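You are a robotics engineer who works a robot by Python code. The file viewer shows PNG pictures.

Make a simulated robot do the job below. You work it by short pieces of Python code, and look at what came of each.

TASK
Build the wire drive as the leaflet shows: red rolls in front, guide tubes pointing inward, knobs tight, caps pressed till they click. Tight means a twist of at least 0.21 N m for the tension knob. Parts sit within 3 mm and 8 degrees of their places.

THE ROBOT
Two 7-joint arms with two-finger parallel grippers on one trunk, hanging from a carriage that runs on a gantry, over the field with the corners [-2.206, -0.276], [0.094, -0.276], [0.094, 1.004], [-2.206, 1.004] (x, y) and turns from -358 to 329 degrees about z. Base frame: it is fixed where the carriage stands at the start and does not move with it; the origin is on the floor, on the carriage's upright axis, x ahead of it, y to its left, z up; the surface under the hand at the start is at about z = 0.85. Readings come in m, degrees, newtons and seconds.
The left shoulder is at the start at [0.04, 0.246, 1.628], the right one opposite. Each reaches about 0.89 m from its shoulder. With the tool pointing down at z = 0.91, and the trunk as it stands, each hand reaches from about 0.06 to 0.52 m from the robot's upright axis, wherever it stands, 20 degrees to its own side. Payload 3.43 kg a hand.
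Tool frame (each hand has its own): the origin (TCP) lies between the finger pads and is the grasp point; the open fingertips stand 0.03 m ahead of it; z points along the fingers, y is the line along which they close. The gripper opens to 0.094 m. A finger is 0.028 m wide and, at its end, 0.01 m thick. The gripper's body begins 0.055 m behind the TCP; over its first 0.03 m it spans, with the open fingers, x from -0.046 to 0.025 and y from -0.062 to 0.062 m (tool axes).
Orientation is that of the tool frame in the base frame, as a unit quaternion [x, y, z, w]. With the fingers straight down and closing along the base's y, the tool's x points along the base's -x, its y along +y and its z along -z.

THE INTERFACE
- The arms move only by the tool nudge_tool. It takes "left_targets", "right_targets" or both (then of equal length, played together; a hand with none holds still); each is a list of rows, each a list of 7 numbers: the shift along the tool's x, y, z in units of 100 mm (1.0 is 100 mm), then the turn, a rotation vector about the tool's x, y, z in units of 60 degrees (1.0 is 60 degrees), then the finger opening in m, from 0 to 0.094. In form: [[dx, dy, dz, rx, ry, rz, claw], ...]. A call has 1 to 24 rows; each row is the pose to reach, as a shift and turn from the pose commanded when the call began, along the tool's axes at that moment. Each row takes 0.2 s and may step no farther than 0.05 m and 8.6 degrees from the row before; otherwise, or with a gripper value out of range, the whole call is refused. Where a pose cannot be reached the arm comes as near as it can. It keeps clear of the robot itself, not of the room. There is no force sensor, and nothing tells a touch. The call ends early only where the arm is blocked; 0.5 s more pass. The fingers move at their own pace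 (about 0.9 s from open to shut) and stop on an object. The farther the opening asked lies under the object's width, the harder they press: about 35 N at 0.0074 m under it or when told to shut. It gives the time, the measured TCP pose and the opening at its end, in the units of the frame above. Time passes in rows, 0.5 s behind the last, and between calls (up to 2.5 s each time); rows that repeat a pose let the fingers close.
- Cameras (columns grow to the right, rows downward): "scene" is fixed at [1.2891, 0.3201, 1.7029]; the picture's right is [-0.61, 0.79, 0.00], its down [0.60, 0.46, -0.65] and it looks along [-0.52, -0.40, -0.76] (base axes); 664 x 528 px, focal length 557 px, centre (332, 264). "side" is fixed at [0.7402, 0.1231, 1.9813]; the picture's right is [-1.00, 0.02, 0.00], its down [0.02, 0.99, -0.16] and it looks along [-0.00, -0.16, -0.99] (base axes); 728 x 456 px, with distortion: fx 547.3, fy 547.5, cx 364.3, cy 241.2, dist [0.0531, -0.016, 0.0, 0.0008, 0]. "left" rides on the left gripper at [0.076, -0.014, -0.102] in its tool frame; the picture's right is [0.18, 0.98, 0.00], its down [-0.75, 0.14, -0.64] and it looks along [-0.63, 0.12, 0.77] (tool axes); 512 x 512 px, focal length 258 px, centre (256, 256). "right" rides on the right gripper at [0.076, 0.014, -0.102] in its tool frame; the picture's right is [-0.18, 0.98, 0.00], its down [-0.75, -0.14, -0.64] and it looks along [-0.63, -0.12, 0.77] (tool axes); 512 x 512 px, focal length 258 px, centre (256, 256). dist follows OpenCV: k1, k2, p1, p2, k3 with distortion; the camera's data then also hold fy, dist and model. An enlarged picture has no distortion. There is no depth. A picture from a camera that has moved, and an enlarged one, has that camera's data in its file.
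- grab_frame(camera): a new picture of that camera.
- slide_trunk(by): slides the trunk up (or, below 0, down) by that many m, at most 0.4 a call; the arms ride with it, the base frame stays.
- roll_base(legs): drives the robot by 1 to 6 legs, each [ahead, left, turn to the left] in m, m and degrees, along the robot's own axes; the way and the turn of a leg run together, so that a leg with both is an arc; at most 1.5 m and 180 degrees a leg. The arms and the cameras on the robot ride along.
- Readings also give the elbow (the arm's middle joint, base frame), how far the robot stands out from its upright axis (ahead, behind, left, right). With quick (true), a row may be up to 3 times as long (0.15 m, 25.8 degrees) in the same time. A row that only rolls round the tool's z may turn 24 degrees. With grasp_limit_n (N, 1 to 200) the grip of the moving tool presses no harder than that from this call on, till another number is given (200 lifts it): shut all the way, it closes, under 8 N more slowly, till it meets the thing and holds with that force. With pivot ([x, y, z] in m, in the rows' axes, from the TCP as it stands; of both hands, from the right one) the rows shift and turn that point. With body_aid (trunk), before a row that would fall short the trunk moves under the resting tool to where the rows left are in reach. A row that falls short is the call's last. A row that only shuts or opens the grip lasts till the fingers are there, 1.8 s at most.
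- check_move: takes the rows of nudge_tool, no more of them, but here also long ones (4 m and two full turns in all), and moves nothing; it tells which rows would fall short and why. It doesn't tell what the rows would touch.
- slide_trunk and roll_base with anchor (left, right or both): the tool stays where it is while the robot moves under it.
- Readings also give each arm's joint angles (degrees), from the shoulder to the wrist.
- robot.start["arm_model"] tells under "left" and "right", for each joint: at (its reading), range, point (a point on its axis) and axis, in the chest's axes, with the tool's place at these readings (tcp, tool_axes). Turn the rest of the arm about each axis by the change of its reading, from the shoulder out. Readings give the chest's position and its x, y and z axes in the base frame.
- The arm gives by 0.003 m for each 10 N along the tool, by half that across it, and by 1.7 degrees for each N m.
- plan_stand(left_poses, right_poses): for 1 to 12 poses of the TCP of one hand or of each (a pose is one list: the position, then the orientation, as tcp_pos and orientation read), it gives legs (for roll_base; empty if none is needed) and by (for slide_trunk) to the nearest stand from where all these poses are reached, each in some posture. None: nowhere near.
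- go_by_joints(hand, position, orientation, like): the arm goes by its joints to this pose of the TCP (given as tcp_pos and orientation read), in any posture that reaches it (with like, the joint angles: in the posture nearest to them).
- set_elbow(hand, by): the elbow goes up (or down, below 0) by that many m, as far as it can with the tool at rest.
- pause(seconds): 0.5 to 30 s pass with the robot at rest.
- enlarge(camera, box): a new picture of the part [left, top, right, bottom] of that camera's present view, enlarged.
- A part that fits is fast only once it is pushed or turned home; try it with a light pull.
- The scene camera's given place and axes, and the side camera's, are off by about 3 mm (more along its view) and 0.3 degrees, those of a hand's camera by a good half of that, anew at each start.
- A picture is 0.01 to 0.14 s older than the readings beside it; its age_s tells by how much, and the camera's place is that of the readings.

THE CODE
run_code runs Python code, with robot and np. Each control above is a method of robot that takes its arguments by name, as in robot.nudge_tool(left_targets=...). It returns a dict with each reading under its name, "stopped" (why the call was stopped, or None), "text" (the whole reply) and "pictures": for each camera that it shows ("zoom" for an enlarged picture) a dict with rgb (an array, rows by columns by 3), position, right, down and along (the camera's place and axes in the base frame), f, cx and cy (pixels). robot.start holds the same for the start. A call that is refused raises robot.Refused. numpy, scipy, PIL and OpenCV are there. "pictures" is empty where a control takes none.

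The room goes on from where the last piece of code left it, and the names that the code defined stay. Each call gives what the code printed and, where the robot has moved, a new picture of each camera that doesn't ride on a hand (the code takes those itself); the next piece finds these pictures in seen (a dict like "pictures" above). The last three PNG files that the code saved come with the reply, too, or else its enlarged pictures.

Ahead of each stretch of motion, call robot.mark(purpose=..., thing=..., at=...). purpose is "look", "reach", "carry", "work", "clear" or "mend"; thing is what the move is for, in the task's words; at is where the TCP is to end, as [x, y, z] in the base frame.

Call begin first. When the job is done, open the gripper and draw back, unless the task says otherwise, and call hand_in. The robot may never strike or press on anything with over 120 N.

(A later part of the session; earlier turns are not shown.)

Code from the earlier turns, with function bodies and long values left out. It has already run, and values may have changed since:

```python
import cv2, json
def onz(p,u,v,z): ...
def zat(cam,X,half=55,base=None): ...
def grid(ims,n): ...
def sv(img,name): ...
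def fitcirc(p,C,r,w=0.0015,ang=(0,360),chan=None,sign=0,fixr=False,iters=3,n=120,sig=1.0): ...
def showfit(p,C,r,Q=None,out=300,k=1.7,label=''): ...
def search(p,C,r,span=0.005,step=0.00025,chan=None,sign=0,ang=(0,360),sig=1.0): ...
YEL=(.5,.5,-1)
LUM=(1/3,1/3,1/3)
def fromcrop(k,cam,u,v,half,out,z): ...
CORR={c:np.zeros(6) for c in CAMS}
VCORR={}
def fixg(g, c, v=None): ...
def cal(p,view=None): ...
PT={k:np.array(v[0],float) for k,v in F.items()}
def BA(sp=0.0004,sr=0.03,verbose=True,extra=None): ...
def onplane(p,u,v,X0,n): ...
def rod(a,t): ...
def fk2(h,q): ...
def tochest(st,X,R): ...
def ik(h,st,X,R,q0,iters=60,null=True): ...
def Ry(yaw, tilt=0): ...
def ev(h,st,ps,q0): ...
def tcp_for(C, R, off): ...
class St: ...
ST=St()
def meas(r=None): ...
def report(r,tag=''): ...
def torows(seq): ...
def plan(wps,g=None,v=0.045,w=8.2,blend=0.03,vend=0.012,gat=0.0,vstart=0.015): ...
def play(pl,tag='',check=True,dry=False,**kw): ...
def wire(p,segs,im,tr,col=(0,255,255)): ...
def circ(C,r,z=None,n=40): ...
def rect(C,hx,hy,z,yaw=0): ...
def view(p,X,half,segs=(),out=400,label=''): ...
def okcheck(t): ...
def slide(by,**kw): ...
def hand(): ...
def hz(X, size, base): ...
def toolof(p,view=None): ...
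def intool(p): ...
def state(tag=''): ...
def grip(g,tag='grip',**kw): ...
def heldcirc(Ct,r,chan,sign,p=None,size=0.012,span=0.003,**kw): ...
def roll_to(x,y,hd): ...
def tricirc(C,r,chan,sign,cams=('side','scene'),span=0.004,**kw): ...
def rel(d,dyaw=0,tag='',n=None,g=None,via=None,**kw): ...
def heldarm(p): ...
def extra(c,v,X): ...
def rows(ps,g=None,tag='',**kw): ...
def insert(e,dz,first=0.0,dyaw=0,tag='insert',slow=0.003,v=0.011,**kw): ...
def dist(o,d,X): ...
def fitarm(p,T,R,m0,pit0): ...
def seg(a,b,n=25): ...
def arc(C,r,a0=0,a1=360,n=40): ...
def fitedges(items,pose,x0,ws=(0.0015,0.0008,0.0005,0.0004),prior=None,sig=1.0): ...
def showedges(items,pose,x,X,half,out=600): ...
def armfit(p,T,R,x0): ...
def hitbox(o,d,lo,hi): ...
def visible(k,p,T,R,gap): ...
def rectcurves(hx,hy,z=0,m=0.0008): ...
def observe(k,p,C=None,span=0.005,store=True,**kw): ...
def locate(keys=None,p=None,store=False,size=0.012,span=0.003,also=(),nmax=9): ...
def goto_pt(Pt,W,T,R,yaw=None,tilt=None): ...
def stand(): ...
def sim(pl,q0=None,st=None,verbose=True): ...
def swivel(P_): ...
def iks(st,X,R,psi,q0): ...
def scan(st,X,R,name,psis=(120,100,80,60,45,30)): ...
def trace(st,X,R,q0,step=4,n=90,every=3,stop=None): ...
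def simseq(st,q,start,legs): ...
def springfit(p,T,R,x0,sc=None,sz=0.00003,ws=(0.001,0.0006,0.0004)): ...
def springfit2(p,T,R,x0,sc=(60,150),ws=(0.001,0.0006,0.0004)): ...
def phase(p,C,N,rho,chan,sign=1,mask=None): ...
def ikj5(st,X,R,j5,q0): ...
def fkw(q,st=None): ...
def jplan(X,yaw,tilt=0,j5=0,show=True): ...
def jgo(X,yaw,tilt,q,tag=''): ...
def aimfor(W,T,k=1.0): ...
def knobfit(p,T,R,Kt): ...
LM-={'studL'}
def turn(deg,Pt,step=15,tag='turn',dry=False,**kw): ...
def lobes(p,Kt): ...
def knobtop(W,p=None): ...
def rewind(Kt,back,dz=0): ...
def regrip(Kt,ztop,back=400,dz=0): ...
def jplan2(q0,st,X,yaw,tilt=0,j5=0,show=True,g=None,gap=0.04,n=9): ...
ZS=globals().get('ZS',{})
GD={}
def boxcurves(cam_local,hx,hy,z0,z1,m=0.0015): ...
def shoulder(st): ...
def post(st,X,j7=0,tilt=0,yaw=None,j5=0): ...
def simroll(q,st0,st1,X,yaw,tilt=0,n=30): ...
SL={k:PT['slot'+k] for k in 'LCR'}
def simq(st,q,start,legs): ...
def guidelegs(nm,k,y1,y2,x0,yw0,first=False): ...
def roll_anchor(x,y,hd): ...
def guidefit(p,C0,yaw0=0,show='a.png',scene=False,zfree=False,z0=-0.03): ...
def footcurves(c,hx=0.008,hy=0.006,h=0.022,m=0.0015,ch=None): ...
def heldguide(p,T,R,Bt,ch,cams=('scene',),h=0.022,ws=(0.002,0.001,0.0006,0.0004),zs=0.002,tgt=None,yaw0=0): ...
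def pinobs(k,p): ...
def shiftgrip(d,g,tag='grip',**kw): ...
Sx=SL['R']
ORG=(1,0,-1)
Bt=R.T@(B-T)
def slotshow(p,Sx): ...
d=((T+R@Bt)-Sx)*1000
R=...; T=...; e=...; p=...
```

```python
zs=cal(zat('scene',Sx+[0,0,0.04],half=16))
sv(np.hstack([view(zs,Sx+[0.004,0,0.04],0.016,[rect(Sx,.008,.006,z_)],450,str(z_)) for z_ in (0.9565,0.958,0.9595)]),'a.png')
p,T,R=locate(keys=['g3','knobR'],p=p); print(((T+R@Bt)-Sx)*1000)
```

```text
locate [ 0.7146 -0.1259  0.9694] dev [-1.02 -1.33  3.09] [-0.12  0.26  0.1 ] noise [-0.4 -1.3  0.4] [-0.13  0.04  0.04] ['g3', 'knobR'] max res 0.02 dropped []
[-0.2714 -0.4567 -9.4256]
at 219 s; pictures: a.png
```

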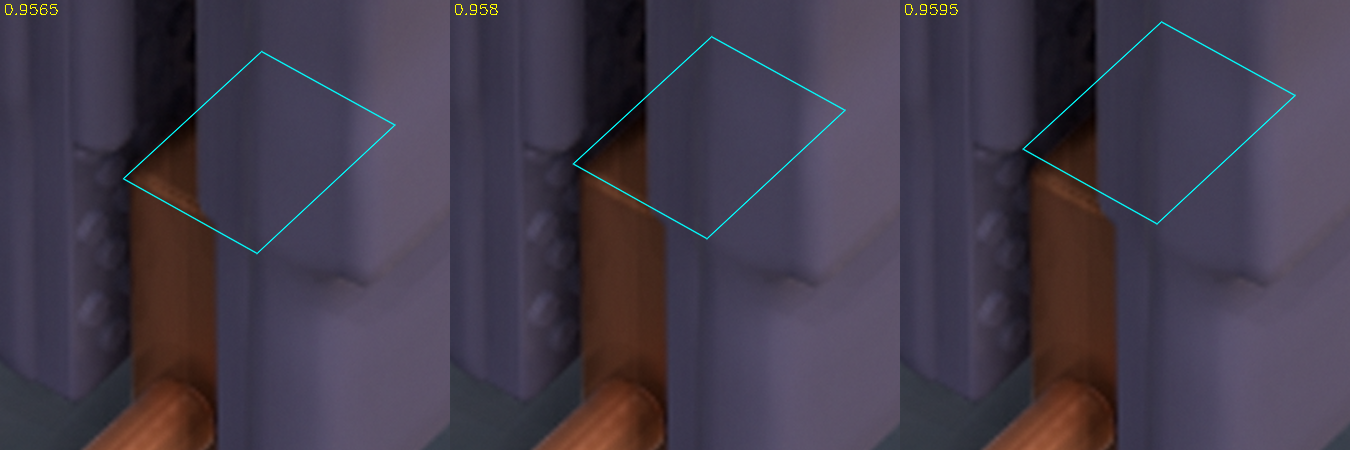

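```python
robot.mark(purpose='clear',thing='orange outer guide',at=[float(ST.X[0]),float(ST.X[1]),1.005])
grip(0.034)
G=GD['go2']
robot.mark(purpose='reach',thing='second orange outer guide',at=[float(G[0]),float(G[1]),0.921])
pl=plan([(ST.X[0],ST.X[1],1.01,0,0),(0.62,-0.18,1.008,-35,0),(G[0],G[1],0.98,-88,0),(G[0],G[1],0.951,-90.5,0)],blend=[0.015,0.04,0.025])
o=sim(pl,verbose=False); print(len(pl),o[-1][0].round(0),min(a[2] for a in o),any(a[4] for a in o))
play(pl,'over go2')
p=hand(); T,R=toolof(p); C,yw,e=guidefit(p,G,show='b.png'); print(C,yw,e,'rel',(C-T)*1000, 'dev',(T+G-C-ST.X)*1000)
sv(p['rgb'],'c.png')
```

```text
grip t 219.7 tcp [ 0.7158 -0.1259  0.965 ] dev mm [ 0.1 -1.4 -1.3] deg [0.11 0.23 0.23] gap 0.0345 q [14.3, 5.6, 72.4, 64.8, 38.6, -70.7, -54.3] el [ 0.41 -0.01  1.29] 
14 [ 21.   0. 129.  86.  45. -66. -27.] 15.560014841527206 False
over go2 t 223.0 tcp [ 0.4524 -0.2854  0.9503] dev mm [-0.3  0.9 -0.7] deg [-0.   -0.16 -0.07] gap 0.0345 q [21.2, 0.6, 129.2, 85.9, 44.9, -66.2, -28.2] el [0.39 0.02 1.28] 
[ 0.4545 -0.2859  0.9072] -0.8657187633340782 0.11588300055774596 rel [  1.6394   0.003  -45.178 ] dev [-1.6394 -0.003   1.3969]
at 223 s; pictures: scene, side, b.png, c.png
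```

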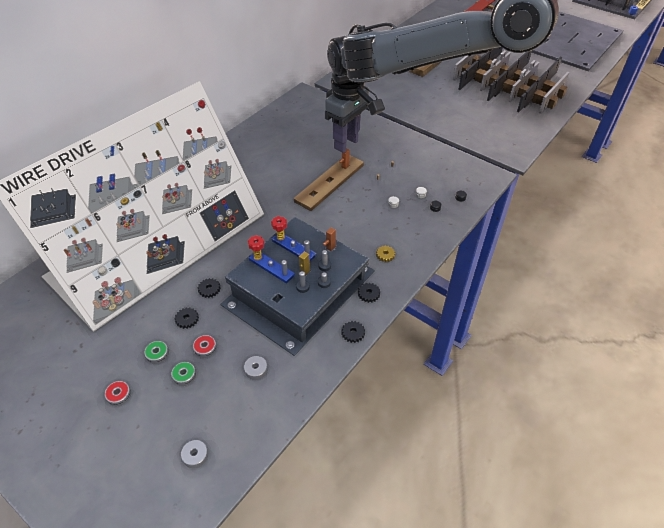

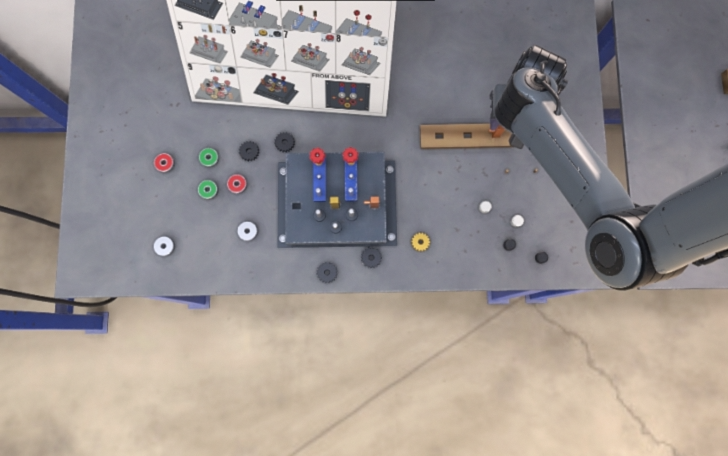

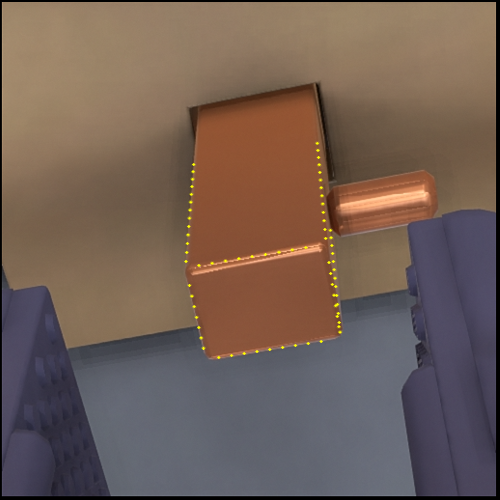

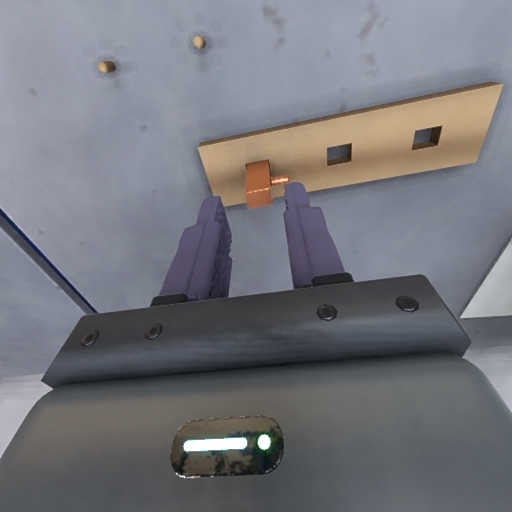

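```python
play(plan([(ST.X[0]+0.0012,ST.X[1]-0.0002,0.9222,-90.5,0)]),'at go2')
p=hand(); T,R=toolof(p); C,yw,e=guidefit(p,G); print(C,yw,e,'rel',(C-T)*1000)
zs=cal(zat('scene',G-[0,0,0.015],half=20)); sv(view(zs,G-[0,0,0.015],0.03,[],500),'b.png')
```

```text
at go2 t 223.9 tcp [ 0.4526 -0.2857  0.9235] dev mm [-1.3  0.8  1.3] deg [-0.08 -0.08 -0.07] gap 0.0345 q [21.3, 3.3, 133.4, 79.6, 38.6, -61.3, -25.7] el [0.4  0.01 1.28] 
[ 0.4533 -0.2865  0.9072] -1.3635739709805696 0.14817239178407793 rel [  0.026    0.9724 -16.1096]
at 224 s; pictures: scene, side, a.png, b.png
```

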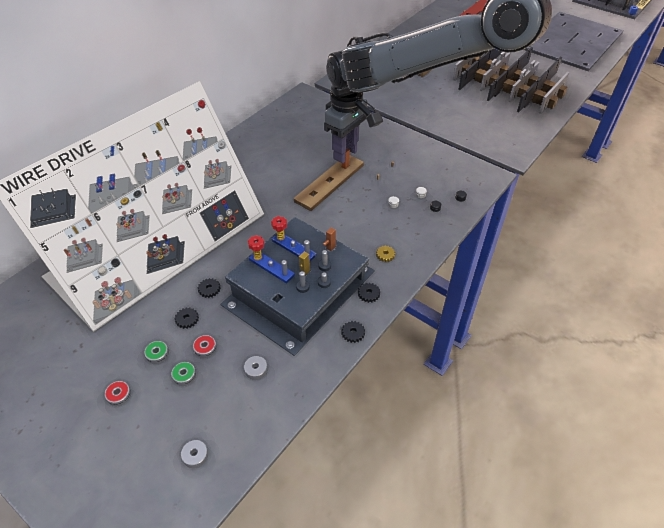

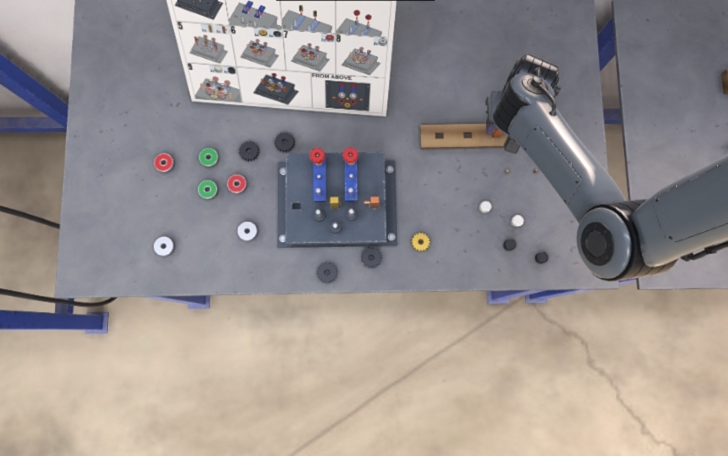

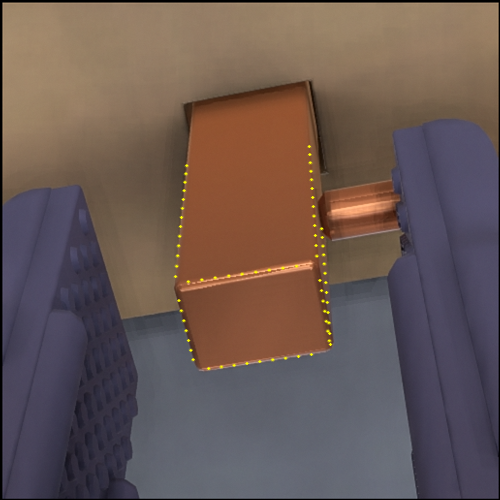

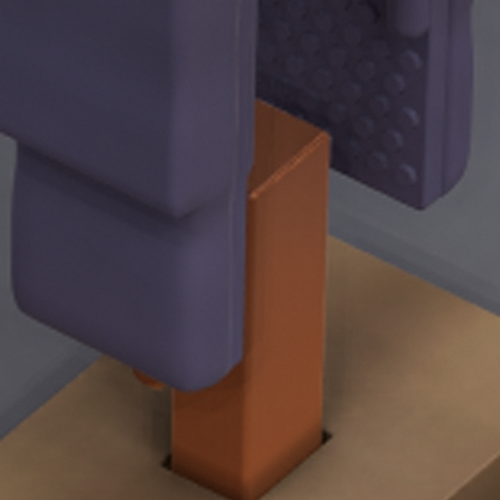

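```python
grip(0.010)
Sx=SL['L']
robot.mark(purpose='carry',thing='second orange outer guide',at=[float(Sx[0]),float(Sx[1]),0.973])
pl=plan([(ST.X[0],ST.X[1],0.965,-90.5,0),(0.64,-0.16,1.025,0,0),(0.70,-0.128,1.056,30,0),(Sx[0],Sx[1]+0.001,1.056,90,0)],blend=[0.02,0.03,0.03],vstart=0.008)
o=sim(pl,verbose=False); print(len(pl),o[-1][0].round(0),min(a[2] for a in o),any(a[4] for a in o), min(a[0][5] for a in o))
assert not any(a[4] for a in o) and min(a[2] for a in o)>8
play(pl,'over slotL')
slide(-0.06)
LM.discard('slotL')
p,T,R=locate()
B,Rr=heldguide(p,T,R,np.array([0.001,0,0.0155+0.0566]),ORG,tgt=Sx,zs=0.003,ws=(0.003,0.0015,0.0008,0.0005,0.0004))
sv(p['rgb'],'b.png')
```

```text
grip t 224.9 tcp [ 0.4526 -0.2856  0.9235] dev mm [-1.3  0.9  1.3] deg [-0.08 -0.08 -0.07] gap 0.0155 q [21.3, 3.2, 133.3, 79.6, 38.6, -61.4, -25.7] el [0.4  0.01 1.28] 
24 [  18.   30.   58.   44.    3.  -79. -101.] 14.084231493097455 False -90.76611431837301
over slotL t 230.3 tcp [ 0.8709 -0.1248  1.0544] dev mm [ 0.1 -0.2 -1.6] deg [-0.16  0.    0.16] gap 0.0154 q [17.2, 30.2, 57.9, 44.8, -1.2, -79.1, -96.8] el [ 0.52 -0.08  1.34] 
slide t 231.6 tcp [ 0.8697 -0.1256  0.9952] dev mm [-1.1 -1.  -0.8] deg [-0.16  0.    0.16] gap 0.0154 q [17.8, 29.7, 58.0, 44.9, 3.3, -79.2, -101.1] el [ 0.52 -0.07  1.28] 
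chest [0.0854, 0.063, 1.547] [0.0853, 0.0624, 54.7] [-0.699, 0.082] [0.2514, 0.6827, 1.1172]
 locate [ 0.8697 -0.1246  0.9958] dev [-1.13 -0.08 -0.19] [-0.02  0.02  0.06] noise [-0.6 -1.2  0.2] [ 0.04 -0.01 -0.01] ['shL', 'pinL', 'shC', 'shR', 'pinR', 'grey2', 'g3', 'red2', 'grey1'] max res 0.1 dropped []
 foot [ 0.8695 -0.1262  0.924 ] in tool [ 1.53  0.16 71.8 ] rot [-0.11 -0.04  0.38] e 0.045 to slot [-1.31 -0.64 11.71]
at 232 s; pictures: scene, side, a.png, b.png
```

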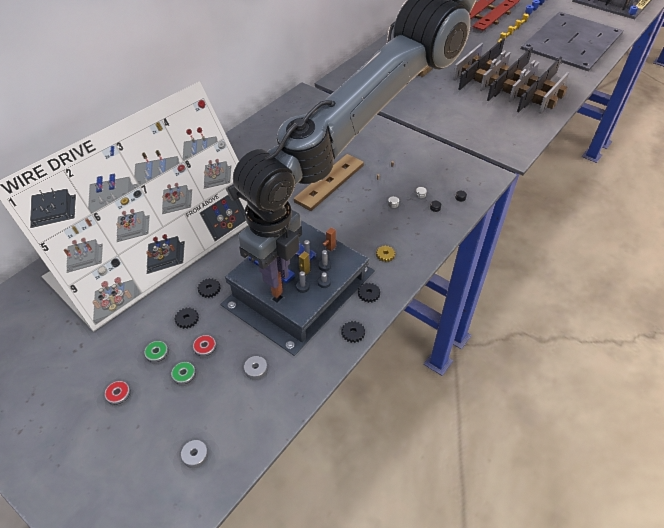

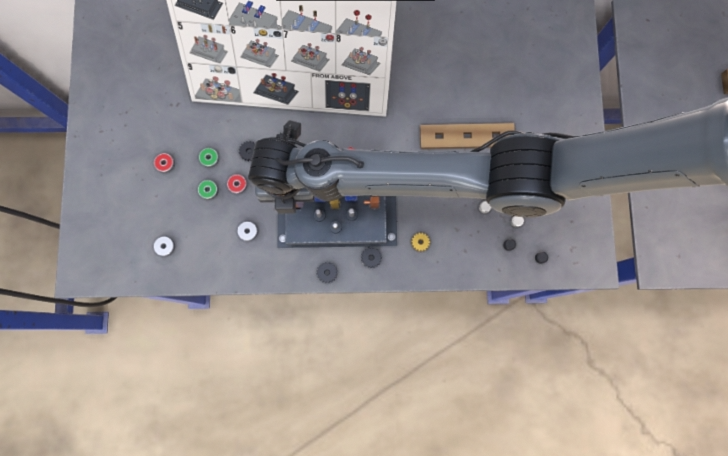

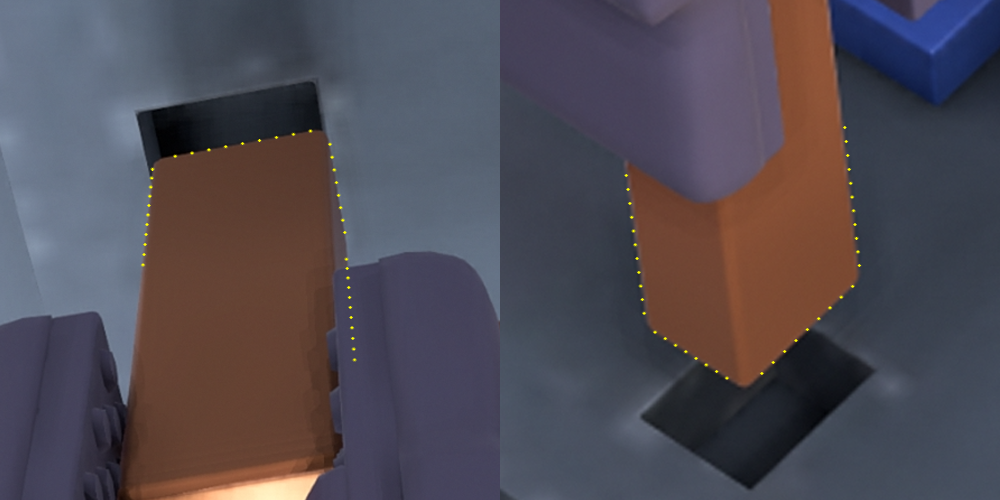

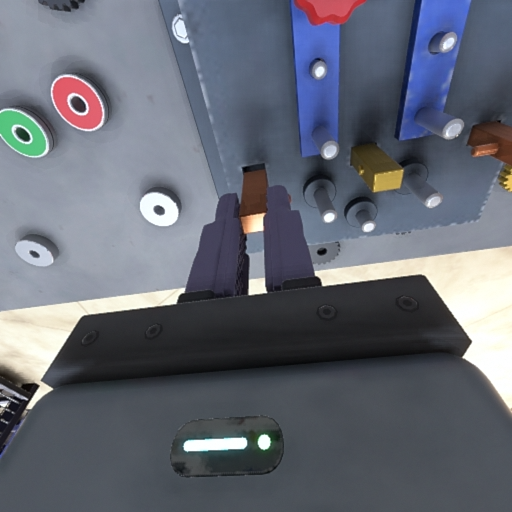

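```python
Bt=R.T@(B-T)
def pinfit(k,p,chan=None,sign=0):
    z=cal(hz(PT[k],0.012,p),p['view']); top=PT[k]+[0,0,0.002]
    c=search(z,top,0.0031,0.0015,chan=chan,sign=sign); c,r,e,Q=fitcirc(z,c,0.0031,w=0.0005,chan=chan,sign=sign)
    return c,r,e,showfit(z,c,r,out=250)
ims=[]
for k in('shL','shR','apL','apR'):
    c,r,e,im=pinfit(k,p); print(k,(c-PT[k])*1000,r,e); ims.append(im)
    try:
        o,im=observe(k,hz(PT[k],0.012,p),C=PT[k],span=0.002,store=False); zc=fixg(o['g'],CORR['right'],VCORR[p['view']]); print('   obs',(onz(zc,*o['uv'],PT[k][2])-PT[k])*1000,o['e']); ims.append(cv2.resize(im,(250,250)))
    except Exception as ex: print(ex)
sv(grid(ims,4),'c.png')
e=np.array([0.0008,0.0006])
rows([(e[0],e[1],-0.004,-0.2),(e[0],e[1],-0.009,-0.2)],tag='near')
p,T,R=locate()
print((T+R@Bt-Sx)*1000)
B,Rr=heldguide(p,T,R,Bt,ORG,tgt=Sx,zs=0.0005,ws=(0.0008,0.0006,0.0004))
```

```text
shL [ 0.3456 -0.4046  2.    ] 0.002933634224094059 0.061481325808391066
   obs [ 0.0128 -0.0489  0.    ] 0.013081412202822513
shR [ 0.7515 -0.1702  2.    ] 0.003268447216265504 0.1105222750234871
   obs [-0.0227  0.0005  0.    ] 0.015250690246130724
apL [0.4748 0.0484 2.    ] 0.0031870039406475125 0.14299259954784538
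   obs [ 0.0237 -0.0631  0.    ] 0.013595421095679953
apR [ 0.4121 -0.309   2.    ] 0.002938727238300213 0.06541828706519456
   obs [ 0.0555 -0.0508  0.    ] 0.010691660585194357
near t 232.5 tcp [ 0.8725 -0.1243  0.9865] dev mm [ 0.9 -0.3 -0.5] deg [-0.16  0.    0.36] gap 0.0154 q [18.6, 30.6, 57.6, 41.7, 3.1, -77.0, -100.8] el [ 0.53 -0.07  1.29] 
 locate [ 0.8712 -0.1238  0.9873] dev [-0.41  0.14  0.34] [-0.05 -0.03  0.22] noise [-1.4 -0.7 -0.8] [ 0.07 -0.01  0.02] ['shL', 'pinL', 'shC', 'shR', 'pinR', 'grey2', 'g3', 'red2', 'grey1'] max res 0.08 dropped []
[0.2625 0.1554 3.2359]
 foot [ 0.8711 -0.1254  0.9155] in tool [ 1.48  0.2  71.84] rot [ 0.81 -0.17  0.3 ] e 0.036 to slot [0.22 0.21 3.19]
at 232 s; pictures: scene, side, c.png, a.png
```

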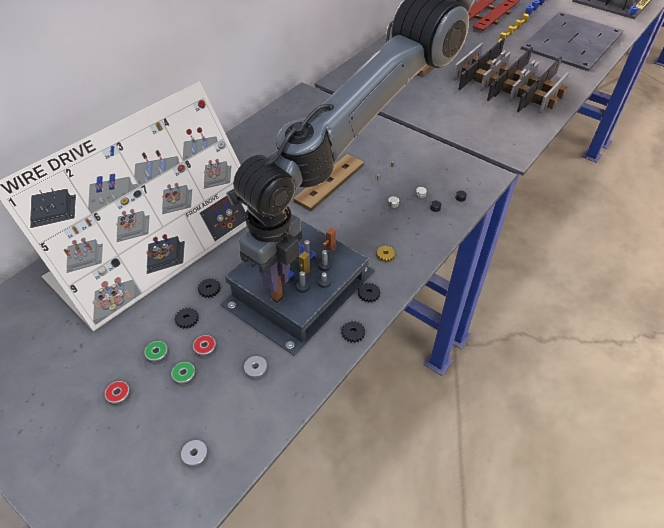

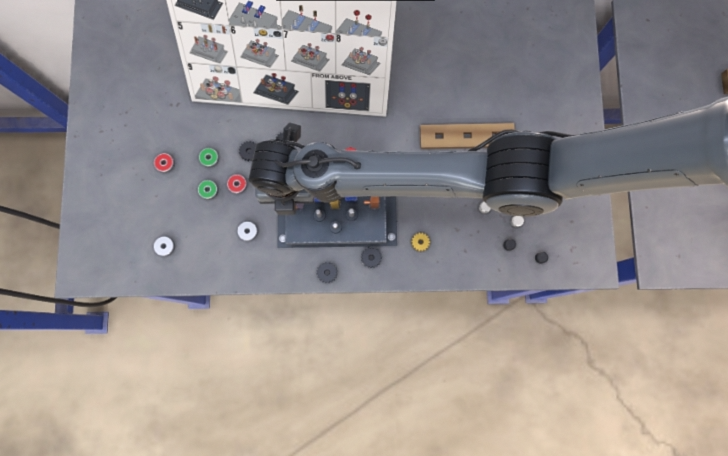

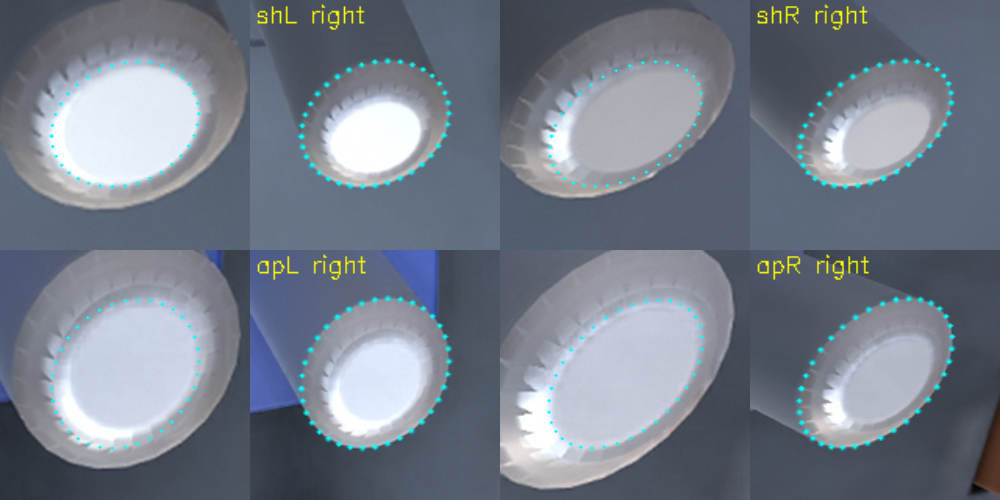

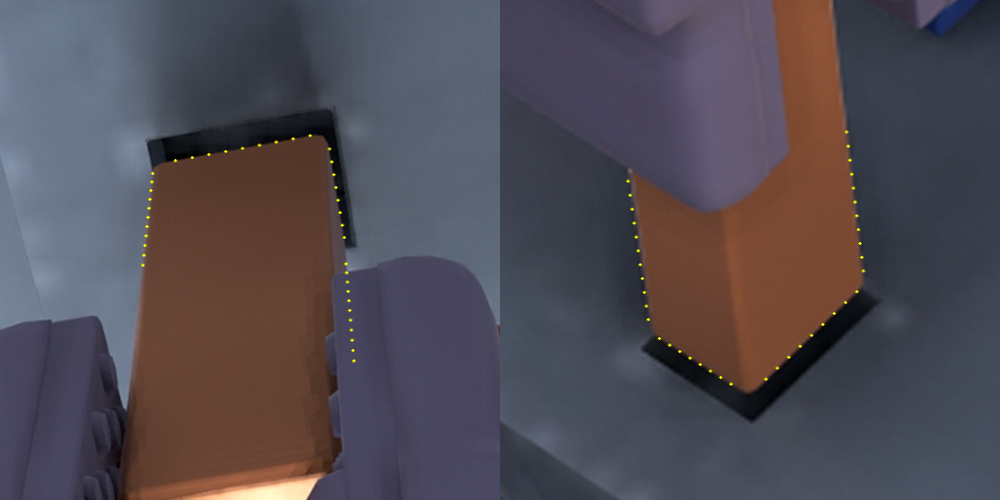

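```python
LM|={'apL','apR'}
rows([(-0.0002,-0.00015,-0.003,-0.2),(-0.0002,-0.00015,-0.0075,-0.2)],tag='enter')
p,T,R=locate(); d=(T+R@Bt-Sx)*1000; print(d)
if d[2]<-3:
    rows([(-d[0]/2000,-d[1]/2000,-0.005),(-d[0]/2000,-d[1]/2000,-0.011-d[2]/1000-0.0025)],tag='seat')
    p,T,R=locate(); d=(T+R@Bt-Sx)*1000; print(d)
slotshow(p,Sx)
```

```text
enter t 233.5 tcp [ 0.8721 -0.1248  0.9786] dev mm [ 0.7 -0.7 -0.9] deg [ 0.  0. -0.] gap 0.0154 q [19.2, 31.4, 57.4, 38.9, 3.0, -75.1, -100.4] el [ 0.53 -0.07  1.29] 
 locate [ 0.871  -0.1242  0.9788] dev [-0.49 -0.09 -0.73] [-0.09  0.01 -0.08] noise [-1.4 -0.  -0.5] [-0.06  0.01 -0.06] ['shL', 'apL', 'pinL', 'shC', 'apR', 'shR', 'pinR', 'grey2', 'red2'] max res 0.06 dropped []
[-0.0723 -0.2763 -5.3366]
seat t 234.2 tcp [ 0.8734 -0.1235  0.9715] dev mm [1.9 0.5 0.2] deg [ 0.08  0.08 -0.09] gap 0.0154 q [19.8, 32.3, 57.2, 36.0, 2.8, -73.4, -100.2] el [ 0.54 -0.07  1.29] 
 locate [ 0.8717 -0.1245  0.9729] dev [ 0.17 -0.52  1.61] [-0.04  0.09 -0.1 ] noise [-0.5  0.7 -1.1] [-0.11 -0.01 -0.09] ['shL', 'apL', 'pinL', 'shC', 'apR', 'shR', 'pinR', 'grey2', 'red2'] max res 0.1 dropped []
[  0.5247  -0.5167 -11.1639]
at 234 s; pictures: scene, side, a.png
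```

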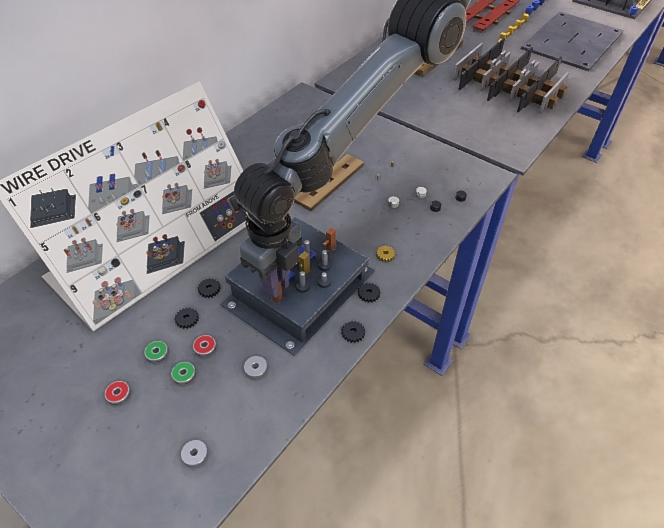

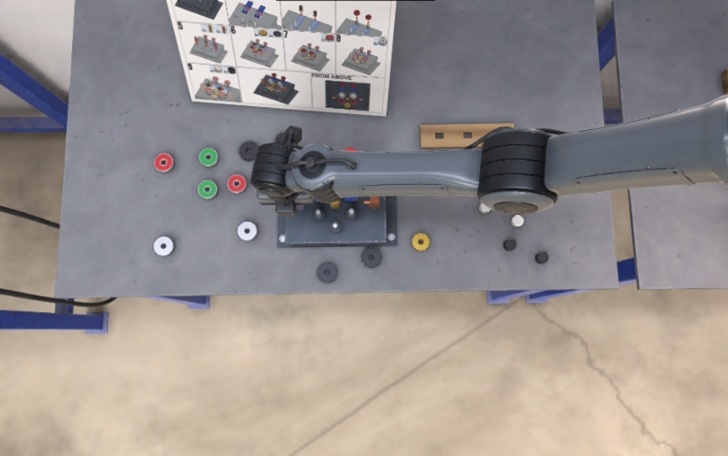

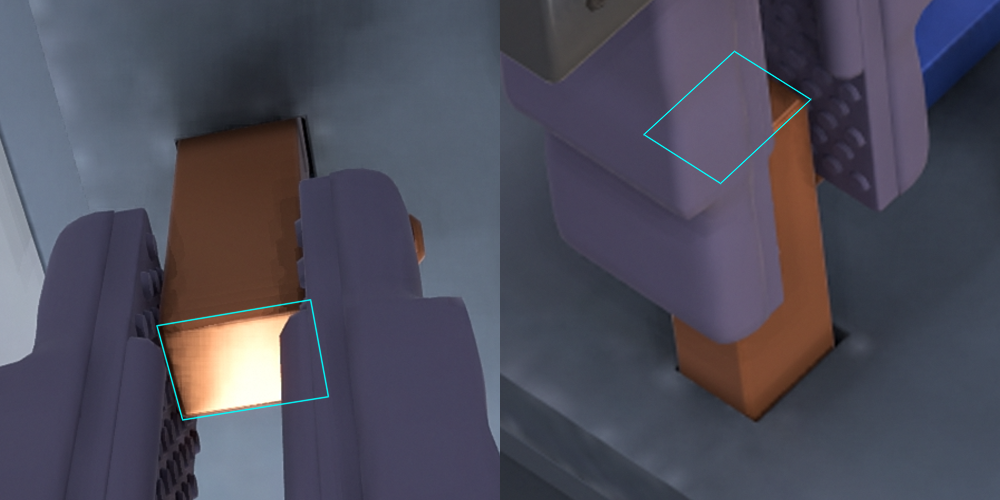

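```python
def disc(c,r,top,nm): 
    a=np.linspace(0,2*np.pi,90,endpoint=False); return (nm,np.c_[c[0]+r*np.cos(a),c[1]+r*np.sin(a)],top)
def boxo(x0,x1,y0,y1,top,nm):
    return (nm,np.vstack([seg([x0,y0],[x1,y0],20),seg([x1,y0],[x1,y1],20),seg([x1,y1],[x0,y1],20),seg([x0,y1],[x0,y0],20)]),top)
def obstacles(gears=(),rolls=(),caps=(),skip=None):
    O=[]
    for k in('shL','shR','apL','apR'):
        if k!=skip: O+=[disc(PT[k],0.005,0.9525,k),disc(PT[k],0.0033,0.9543,k+'t')]
    if skip!='shC': O.append(disc(PT['shC'],0.005,0.9387,'shC'))
    for k in 'LR': O+=[disc(PT['pin'+k],0.004,0.9305,'pin'+k),disc(PT['stud'+k],0.0147,0.9665,'knob'+k)]
    for k in 'LCR':
        s=SL[k]; O.append(boxo(s[0]-.009,s[0]+.009,s[1]-.007,s[1]+.007,0.958,'guide'+k))
    y=SL['C'][1]
    O+=[boxo(0.782,0.804,y-.0035,y+.0035,0.938,'nub'),boxo(0.72,0.737,y-.0035,y+.0035,0.938,'tubeR'),boxo(0.849,0.866,y-.0035,y+.0035,0.938,'tubeL')]
    for k in gears: O.append(disc(PT[k],0.0205 if k=='shC' else 0.0225,0.9305,'gear'+k))
    for k in rolls: O.append(disc(PT[k],0.0205,0.9445,'roll'+k))
    for k in caps: O.append(disc(PT[k],0.0125,0.961,'cap'+k))
    return O
def clearance(C,r,yaw,d,tipz,O,opn=0.003):
    """part at tool x = d"""
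    R_=Ry(yaw); T_=np.array(C[:2])-R_[:2,0]*d; best=(1,'')
    for nm,P,top in O:
        if top<tipz-0.001: continue
        L=(P-T_)@R_[:2,:2]; th=0.015 if top>tipz+0.029 else 0.010
        dx=abs(L[:,0])-0.014; dy=np.maximum(r-abs(L[:,1]),abs(L[:,1])-(r+opn+th))
        dd=np.where((dx>0)|(dy>0),np.hypot(np.maximum(dx,0),np.maximum(dy,0)),np.maximum(dx,dy)).min()
        if dd<best[0]: best=(dd,nm)
    return best
def table(k,r,tipz,O,yaws=range(-90,91,10),ds=(-0.007,-0.005,-0.003,0,0.003,0.005,0.007)):
    out=[]
    for y in yaws:
        c,d=max(((clearance(PT[k],r,y,d,tipz,O),d) for d in ds),key=lambda a:a[0][0]-abs(a[1])*0.05)
        if c[0]>0.0005: out.append('%d:d%+d %.1f %s'%(y,d*1000,c[0]*1000,c[1]))
    print(k,' | '.join(out))
table('shC',0.020,0.9228,obstacles(skip='shC'))
table('shL',0.0217,0.9228,obstacles(['shC'],skip='shL'))
table('shR',0.0217,0.9228,obstacles(['shC','shL'],skip='shR'))
table('apR',0.0217,0.9228,obstacles(['shC','shL','shR'],skip='apR'))
table('apL',0.0217,0.9228,obstacles(['shC','shL','shR','apR'],skip='apL'))
print('rolls'); AG=['shC','shL','shR','apR','apL']
table('shL',0.020,0.934,obstacles(AG,skip='shL'))
table('shR',0.020,0.934,obstacles(AG,['shL'],skip='shR'))
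table('apR',0.020,0.934,obstacles(AG,['shL','shR'],skip='apR'))
table('apL',0.020,0.934,obstacles(AG,['shL','shR','apR'],skip='apL'))
for k,N,rho,ch,sg in(('yg',18,[0.018,0.0187,0.0193],YEL,1),('g3',20,[0.02,0.0207,0.0213],LUM,-1),('g4',20,[0.02,0.0207,0.0213],LUM,-1),('g1',20,[0.02,0.0207,0.0213],LUM,-1),('g2',20,[0.02,0.0207,0.0213],LUM,-1)):
    print(k,[np.round(phase(cal(zat(c,PT[k],half=22)),PT[k],N,rho,ch,sg),1) for c in('side','scene')])
print(phase(ZS['yg'][0],PT['yg'],18,[0.018,0.0187,0.0193],YEL))
sv(view(ZS['yg'][0],PT['yg'],0.026,[circ(PT['yg'],r) for r in(0.017,0.02,0.0063)],700),'a.png')
```

```text
shC -90:d-7 12.0 shL | -80:d-7 6.1 shR | 80:d+7 6.0 shL | 90:d+7 12.0 shL
shL 
shR 
apR -90:d+7 6.8 guideR | 90:d-7 6.8 guideR
apL -90:d+7 5.7 gearapR | -80:d+7 0.9 guideL | 80:d-7 0.7 guideC | 90:d-7 5.7 gearapR
rolls
shL -90:d-3 2.0 shC | -80:d-7 1.4 guideC | -20:d+5 2.0 apL | -10:d+3 3.9 apL | 0:d+0 4.5 apL | 10:d+0 3.7 apL | 90:d+3 2.0 shC
shR -90:d-3 2.0 shC | -10:d+0 3.0 apR | 0:d+0 3.8 apR | 10:d-3 3.3 apR | 20:d-5 1.5 apR | 80:d+7 1.3 guideC | 90:d+3 2.0 shC
apR -90:d+7 6.8 guideC | -80:d+7 1.2 guideC | 80:d-7 4.7 tubeR | 90:d-7 6.8 guideC
apL -90:d+7 7.5 guideC | -80:d+7 5.4 tubeL | 80:d-7 1.9 guideC | 90:d-7 7.5 guideC
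yg [array([17.5, 21.2]), array([17.7,  9.3])]
g3 [array([12.9,  1.3]), array([0.5, 1.3])]
g4 [array([0. , 1.1]), array([7.9, 2.2])]
g1 [array([13.6,  1.2]), array([2.5, 2. ])]
g2 [array([7.5, 1.8]), array([16.1,  2.2])]
(np.float64(17.557615508169054), np.float64(19.53819970595116))
at 234 s; pictures: a.png
```

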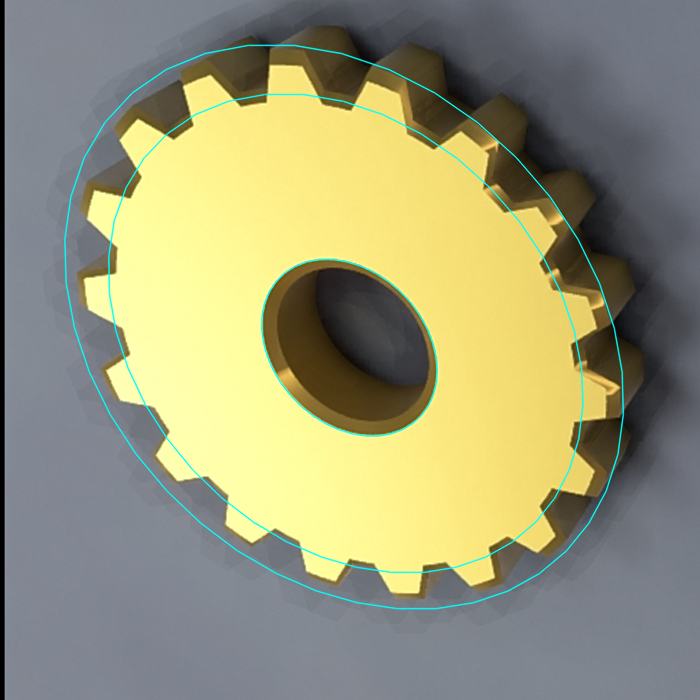

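```python
table('shL',0.0213,0.9263,obstacles(['shC'],skip='shL'),yaws=range(-30,31,5))
table('shR',0.0213,0.9263,obstacles(['shC','shL'],skip='shR'),yaws=range(-30,31,5))
def gearlegs(nm,k,y1,y2,x0,yw0,z0=1.005,zc=0.998,via=None):
    G=PT[nm]; Sx=PT[k]
    return [('to '+nm,[(x0[0],x0[1],z0,yw0,0)]+([] if via is None else [(via[0],via[1],z0,yw0+(y1-yw0)*.5,0)])+[(G[0],G[1],0.96,y1,0),(G[0],G[1],0.884,y1,0)]),
            ('put '+k,[(G[0],G[1],zc,y1+(y2-y1)*.5,0),(Sx[0],Sx[1],zc,y2,0),(Sx[0],Sx[1],0.956,y2,0)])]
q0=np.array(ST.r['right_joint angles'])
for dz in (0,-0.04):
    st=list(stand()); st[3]+=dz; print(st)
    q=simseq(st,q0,list(ST.X+[0,0,dz])+[ST.yaw,0],gearlegs('yg','shC',90,90,ST.X,90,via=(0.68,-0.08),zc=0.985)+gearlegs('g3','shL',0,0,PT['shC'],90,z0=0.995,via=(0.81,-0.01))+gearlegs('g4','shR',-90,0,PT['shL'],0,via=(0.73,-0.03)))
```

```text
shL -20:d+5 0.7 apL | -15:d+3 1.8 apL | -10:d+3 2.6 apL | -5:d+5 3.0 apL | 0:d+7 3.1 tubeL | 5:d+7 0.8 tubeL
shR -5:d-7 0.8 tubeR | 0:d-5 2.4 gearshC | 5:d-3 2.4 apR | 10:d-3 2.0 apR | 15:d-3 1.2 apR
[0.0852, 0.0624, 54.7, 1.5472]
to yg    [ -4.  -9.  57.  83.   6. -73. -98.] sw 3 min margin 12 err 0.0 el [ 0.28 -0.04  1.21] el ymin -0.07 step 16.0 
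put shC  [ 10.  15.  57.  63.   5. -81. -99.] sw 2 min margin 12 err 0.0 el [ 0.44 -0.05  1.23] el ymin -0.05 step 9.0 
to g3    [ 33.  24.  59.  17.  27. -51. -28.] sw 59 min margin 15 err 0.0 el [ 0.54 -0.    1.31] el ymin -0.05 step 12.0 
put shL  [ 27.  23.  67.  42.  45. -67. -56.] sw 33 min margin 24 err 0.0 el [ 0.52 -0.02  1.28] el ymin -0.02 step 13.0 
to g4    [ 31.   4.  83.  54.  52. -50.  19.] sw 56 min margin 0 err 0.006 el [0.46 0.07 1.26] el ymin -0.02 step 11.0 
put shR  [ 16.  11.  63.  64.  49. -77. -56.] sw 19 min margin 5 err 0.0 el [ 0.45 -0.01  1.24] el ymin -0.03 step 9.0 
[0.0852, 0.0624, 54.7, 1.5071999999999999]
to yg    [ -6. -10.  56.  92.   6. -80. -98.] sw 2 min margin 12 err 0.0 el [ 0.27 -0.04  1.17] el ymin -0.07 step 15.0 
put shC  [  9.  14.  57.  71.   6. -88. -99.] sw 1 min margin 12 err 0.0 el [ 0.43 -0.05  1.19] el ymin -0.05 step 8.0 
to g3    [ 28.  16.  56.  40.  35. -65. -34.] sw 30 min margin 21 err 0.0 el [0.5  0.02 1.23] el ymin -0.05 step 7.0 
put shL  [ 20.  21.  58.  55.  45. -80. -49.] sw 17 min margin 24 err 0.0 el [ 0.5  -0.03  1.22] el ymin -0.04 step 10.0 
to g4    [ 23.   2.  67.  64.  57. -65.  25.] sw 36 min margin 0 err 0.0 el [0.42 0.05 1.2 ] el ymin -0.08 step 12.0 ZONE
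put shR  [  9.  11.  56.  74.  43. -88. -44.] sw 6 min margin 11 err 0.0 el [ 0.42 -0.04  1.19] el ymin -0.07 step 7.0 ZONE
at 234 s; pictures: none, as the robot has not moved
```

```python
g3,g4,yg=PT['g3'],PT['g4'],PT['yg']; cC,cL,cR=PT['shC'],PT['shL'],PT['shR']
def W_(P,z,y): return (P[0],P[1],z,y,0)
for dz in (0,-0.02):
    st=list(stand()); st[3]+=dz; print(st)
    A=[('to yg',[W_(ST.X,1.005,90),(0.69,-0.07,1.0,90,0),W_(yg,0.95,90),W_(yg,0.884,90)]),('put',[W_(yg,0.93,90),(0.69,-0.05,0.975,90,0),W_(cC,0.985,90),W_(cC,0.956,90)])]
    B=[('to g3',[W_(cC,0.99,90),(0.81,-0.02,0.985,30,0),W_(g3,0.93,0),W_(g3,0.884,0)]),('put',[W_(g3,0.96,0),(0.82,-0.05,1.0,-5,0),W_(cL,1.002,-5),W_(cL,0.956,-5)]),
       ('to g4',[W_(cL,1.0,-5),(0.79,-0.03,0.995,-10,0),(0.735,-0.01,0.96,-70,0),W_(g4,0.925,-90),W_(g4,0.884,-90)]),('put',[W_(g4,0.95,-90),(0.745,-0.04,0.997,-10,0),W_(cR,1.002,3),W_(cR,0.956,3)])]
    C=[('to g4',[W_(cC,0.99,90),(0.77,-0.02,0.975,10,0),(0.735,-0.01,0.95,-70,0),W_(g4,0.925,-90),W_(g4,0.884,-90)]),('put',[W_(g4,0.95,-90),(0.745,-0.04,0.997,-10,0),W_(cR,1.002,3),W_(cR,0.956,3)]),
       ('to g3',[W_(cR,1.0,3),(0.80,-0.02,0.99,0,0),W_(g3,0.93,0),W_(g3,0.884,0)]),('put',[W_(g3,0.96,0),(0.82,-0.05,1.0,-5,0),W_(cL,1.002,-5),W_(cL,0.956,-5)])]
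    q=simseq(st,q0,list(ST.X+[0,0,dz])+[ST.yaw,0],A)
    simseq(st,q,W_(cC,0.956,90),B); print(); simseq(st,q,W_(cC,0.956,90),C)
```

```text
[0.0852, 0.0624, 54.7, 1.5472]
to yg    [ -4.  -9.  57.  83.   6. -73. -99.] sw 3 min margin 13 err 0.0 el [ 0.28 -0.04  1.21] el ymin -0.07 step 16.0 
put      [ 10.  15.  57.  63.   5. -81. -99.] sw 2 min margin 13 err 0.0 el [ 0.44 -0.05  1.23] el ymin -0.05 step 7.0 
to g3    [ 33.  25.  60.  17.  28. -50. -29.] sw 64 min margin 15 err 0.0 el [ 0.55 -0.    1.31] el ymin -0.05 step 13.0 
put      [ 29.  23.  69.  41.  48. -64. -55.] sw 38 min margin 22 err 0.0 el [ 0.53 -0.01  1.29] el ymin -0.01 step 13.0 
to g4    [ 36.   5.  91.  53.  53. -43.  11.] sw 65 min margin 12 err 0.0 el [0.47 0.08 1.27] el ymin -0.01 step 10.0 
put      [ 22.  12.  68.  61.  59. -71. -73.] sw 30 min margin 5 err 0.0 el [0.47 0.01 1.25] el ymin -0.01 step 10.0 

to g4    [ 32.   4.  84.  54.  52. -49.  17.] sw 57 min margin 18 err 0.0 el [0.46 0.07 1.26] el ymin -0.05 step 8.0 
put      [ 17.  11.  64.  64.  50. -76. -61.] sw 20 min margin 10 err 0.0 el [ 0.45 -0.01  1.24] el ymin -0.03 step 9.0 
to g3    [ 34.  26.  61.  14.  29. -49. -30.] sw 78 min margin 12 err 0.0 el [ 0.55 -0.    1.31] el ymin -0.02 step 12.0 
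put      [ 31.  24.  72.  39.  51. -61. -60.] sw 44 min margin 18 err 0.0 el [ 0.54 -0.01  1.3 ] el ymin -0.01 step 13.0 
[0.0852, 0.0624, 54.7, 1.5272]
to yg    [ -5. -10.  57.  87.   6. -76. -98.] sw 2 min margin 12 err 0.0 el [ 0.28 -0.04  1.19] el ymin -0.07 step 16.0 
put      [ 10.  14.  57.  67.   5. -84. -99.] sw 1 min margin 13 err 0.0 el [ 0.44 -0.05  1.21] el ymin -0.05 step 7.0 
to g3    [ 30.  19.  59.  31.  33. -58. -34.] sw 39 min margin 26 err 0.0 el [0.52 0.01 1.27] el ymin -0.05 step 10.0 
put      [ 24.  21.  62.  49.  46. -74. -48.] sw 25 min margin 28 err 0.0 el [ 0.51 -0.02  1.25] el ymin -0.03 step 10.0 
to g4    [ 30.   3.  79.  59.  56. -54.  17.] sw 51 min margin 7 err 0.0 el [0.45 0.07 1.24] el ymin -0.02 step 9.0 
put      [ 17.  12.  61.  66.  58. -79. -67.] sw 19 min margin 2 err 0.0 el [ 0.45 -0.01  1.22] el ymin -0.04 step 9.0 

to g4    [ 29.   2.  78.  59.  55. -55.  19.] sw 49 min margin 13 err 0.0 el [0.45 0.07 1.24] el ymin -0.05 step 8.0 
put      [ 15.  11.  60.  67.  54. -81. -62.] sw 16 min margin 4 err 0.0 el [ 0.44 -0.02  1.22] el ymin -0.05 step 9.0 
to g3    [ 32.  20.  62.  29.  37. -55. -39.] sw 46 min margin 21 err 0.0 el [0.53 0.02 1.27] el ymin -0.03 step 10.0 
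put      [ 26.  22.  64.  47.  50. -71. -54.] sw 30 min margin 21 err 0.0 el [ 0.52 -0.01  1.26] el ymin -0.02 step 10.0
at 234 s; pictures: none, as the robot has not moved
```

```python
robot.mark(purpose='clear',thing='second orange outer guide',at=[float(ST.X[0]),float(ST.X[1]),1.005])
grip(0.030)
y1=97.6; d=0.003; Pk=yg-Ry(y1)[:,0]*d
robot.mark(purpose='reach',thing='yellow gear',at=[float(Pk[0]),float(Pk[1]),0.8836])
pl=plan([W_(ST.X,1.012,90),(0.69,-0.07,1.005,94,0),W_(Pk,0.955,y1),W_(Pk,0.912,y1)],g=0.054,gat=0.25,blend=[0.014,0.04,0.03])
o=sim(pl,verbose=False); print(len(pl),o[-1][0].round(0),min(a[2] for a in o),any(a[4] for a in o))
play(pl,'over yg')
p,T,R=locate(keys=['yg'])
def partfit(k,p,r=0.0063,chan=None,sign=0,size=0.026,span=0.004,w=0.0005,show='a.png',extra=()):
    """the part's top circle seen by the hand camera, in the uncorrected frame; gives it in the tool frame"""
    T,R=toolof(p); z=cal(hz(PT[k],size,p)); c=search(z,PT[k].copy(),r,span,chan=chan,sign=sign); c,r2,e,Q=fitcirc(z,c,r,w=w,chan=chan,sign=sign)
    sv(view(z,c,size,[circ(c,r2)]+[circ(c,x) for x in extra],600),show); Ct=R.T@(c-T)
    print(' ',k,'seen at',c,'r',round(r2*1000,2),'e',round(e,3),'in tool',(Ct*1000).round(2)); return c,Ct,z
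c,Ct,z=partfit('yg',p); print(phase(z,c,18,[0.0175,0.018,0.0185],YEL))
```

```text
grip t 235.2 tcp [ 0.8722 -0.1243  0.9692] dev mm [ 0.7 -0.3 -2.1] deg [ 0.    0.   -0.09] gap 0.0302 q [19.8, 32.3, 57.2, 35.6, 2.8, -73.0, -100.2] el [ 0.54 -0.07  1.29] 
10 [  -6.  -10.   56.   89.    3.  -78. -102.] 12.699902767778505 False
over yg t 237.7 tcp [ 0.6186 -0.0557  0.9101] dev mm [-0.9 -0.5 -1.9] deg [-0.14 -0.33 -0.14] gap 0.0547 q [-6.1, -10.1, 55.8, 89.3, 2.7, -77.3, -101.8] el [ 0.27 -0.04  1.21] 
 locate [ 0.6179 -0.0553  0.9108] dev [-1.58 -0.1  -1.18] [-0.1  -0.28  0.  ] noise [-0.  -0.6 -0.3] [-0.01  0.   -0.  ] ['yg'] max res 0.0 dropped []
  yg seen at [ 0.6199 -0.0574  0.8605] r 6.3 e 0.006 in tool [ 2.86 -1.38 50.57]
(np.float64(17.682226612224937), np.float64(27.51428129053474))
at 238 s; pictures: scene, side, a.png
```

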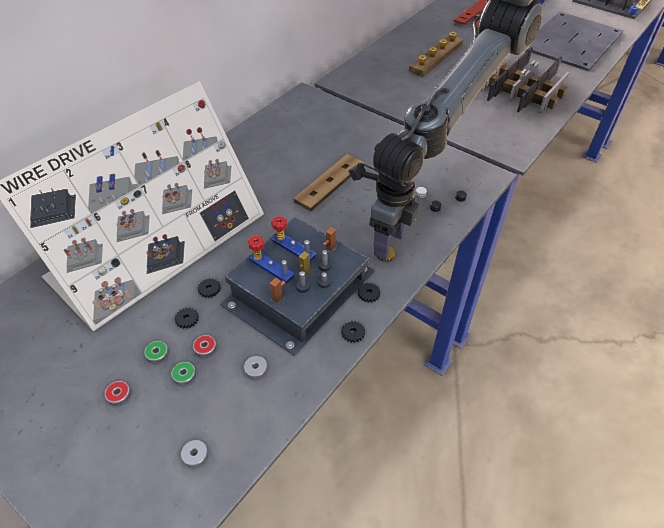

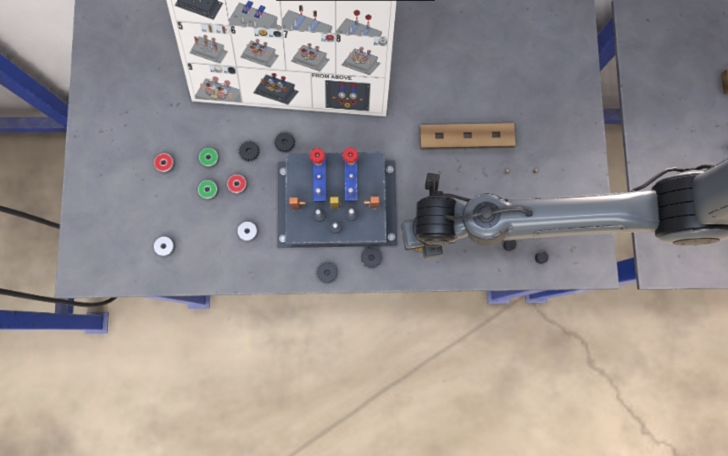

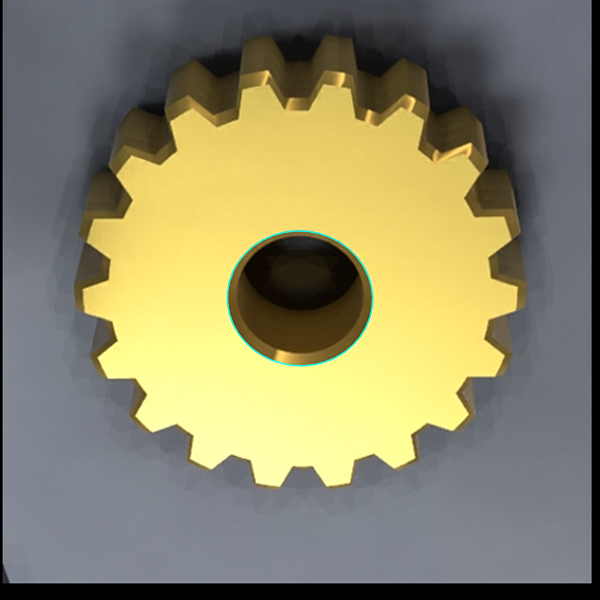

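```python
play(plan([(Pk[0]+0.0007,Pk[1],0.8843,y1,0)]),'at yg')
p,T,R=locate(keys=['yg'])
c,Ct,z=partfit('yg',p)
zs=cal(zat('scene',yg,half=24)); sv(view(zs,yg,0.04,[circ(yg,0.0195)],500),'b.png')
```

```text
at yg t 238.7 tcp [ 0.6191 -0.055   0.8823] dev mm [-1.1  0.2 -2. ] deg [-0.14 -0.33 -0.06] gap 0.0547 q [-5.2, -8.7, 56.2, 83.2, 2.0, -72.9, -101.3] el [ 0.28 -0.04  1.21] 
 locate [ 0.6185 -0.0554  0.8837] dev [-1.67 -0.23 -0.6 ] [-0.08 -0.17 -0.02] noise [ 0.1 -0.2 -0.1] [-0. -0. -0.] ['yg'] max res 0.0 dropped []
  yg seen at [ 0.6198 -0.0579  0.8605] r 6.28 e 0.006 in tool [ 2.8  -0.95 23.28]
at 239 s; pictures: scene, side, a.png, b.png
```

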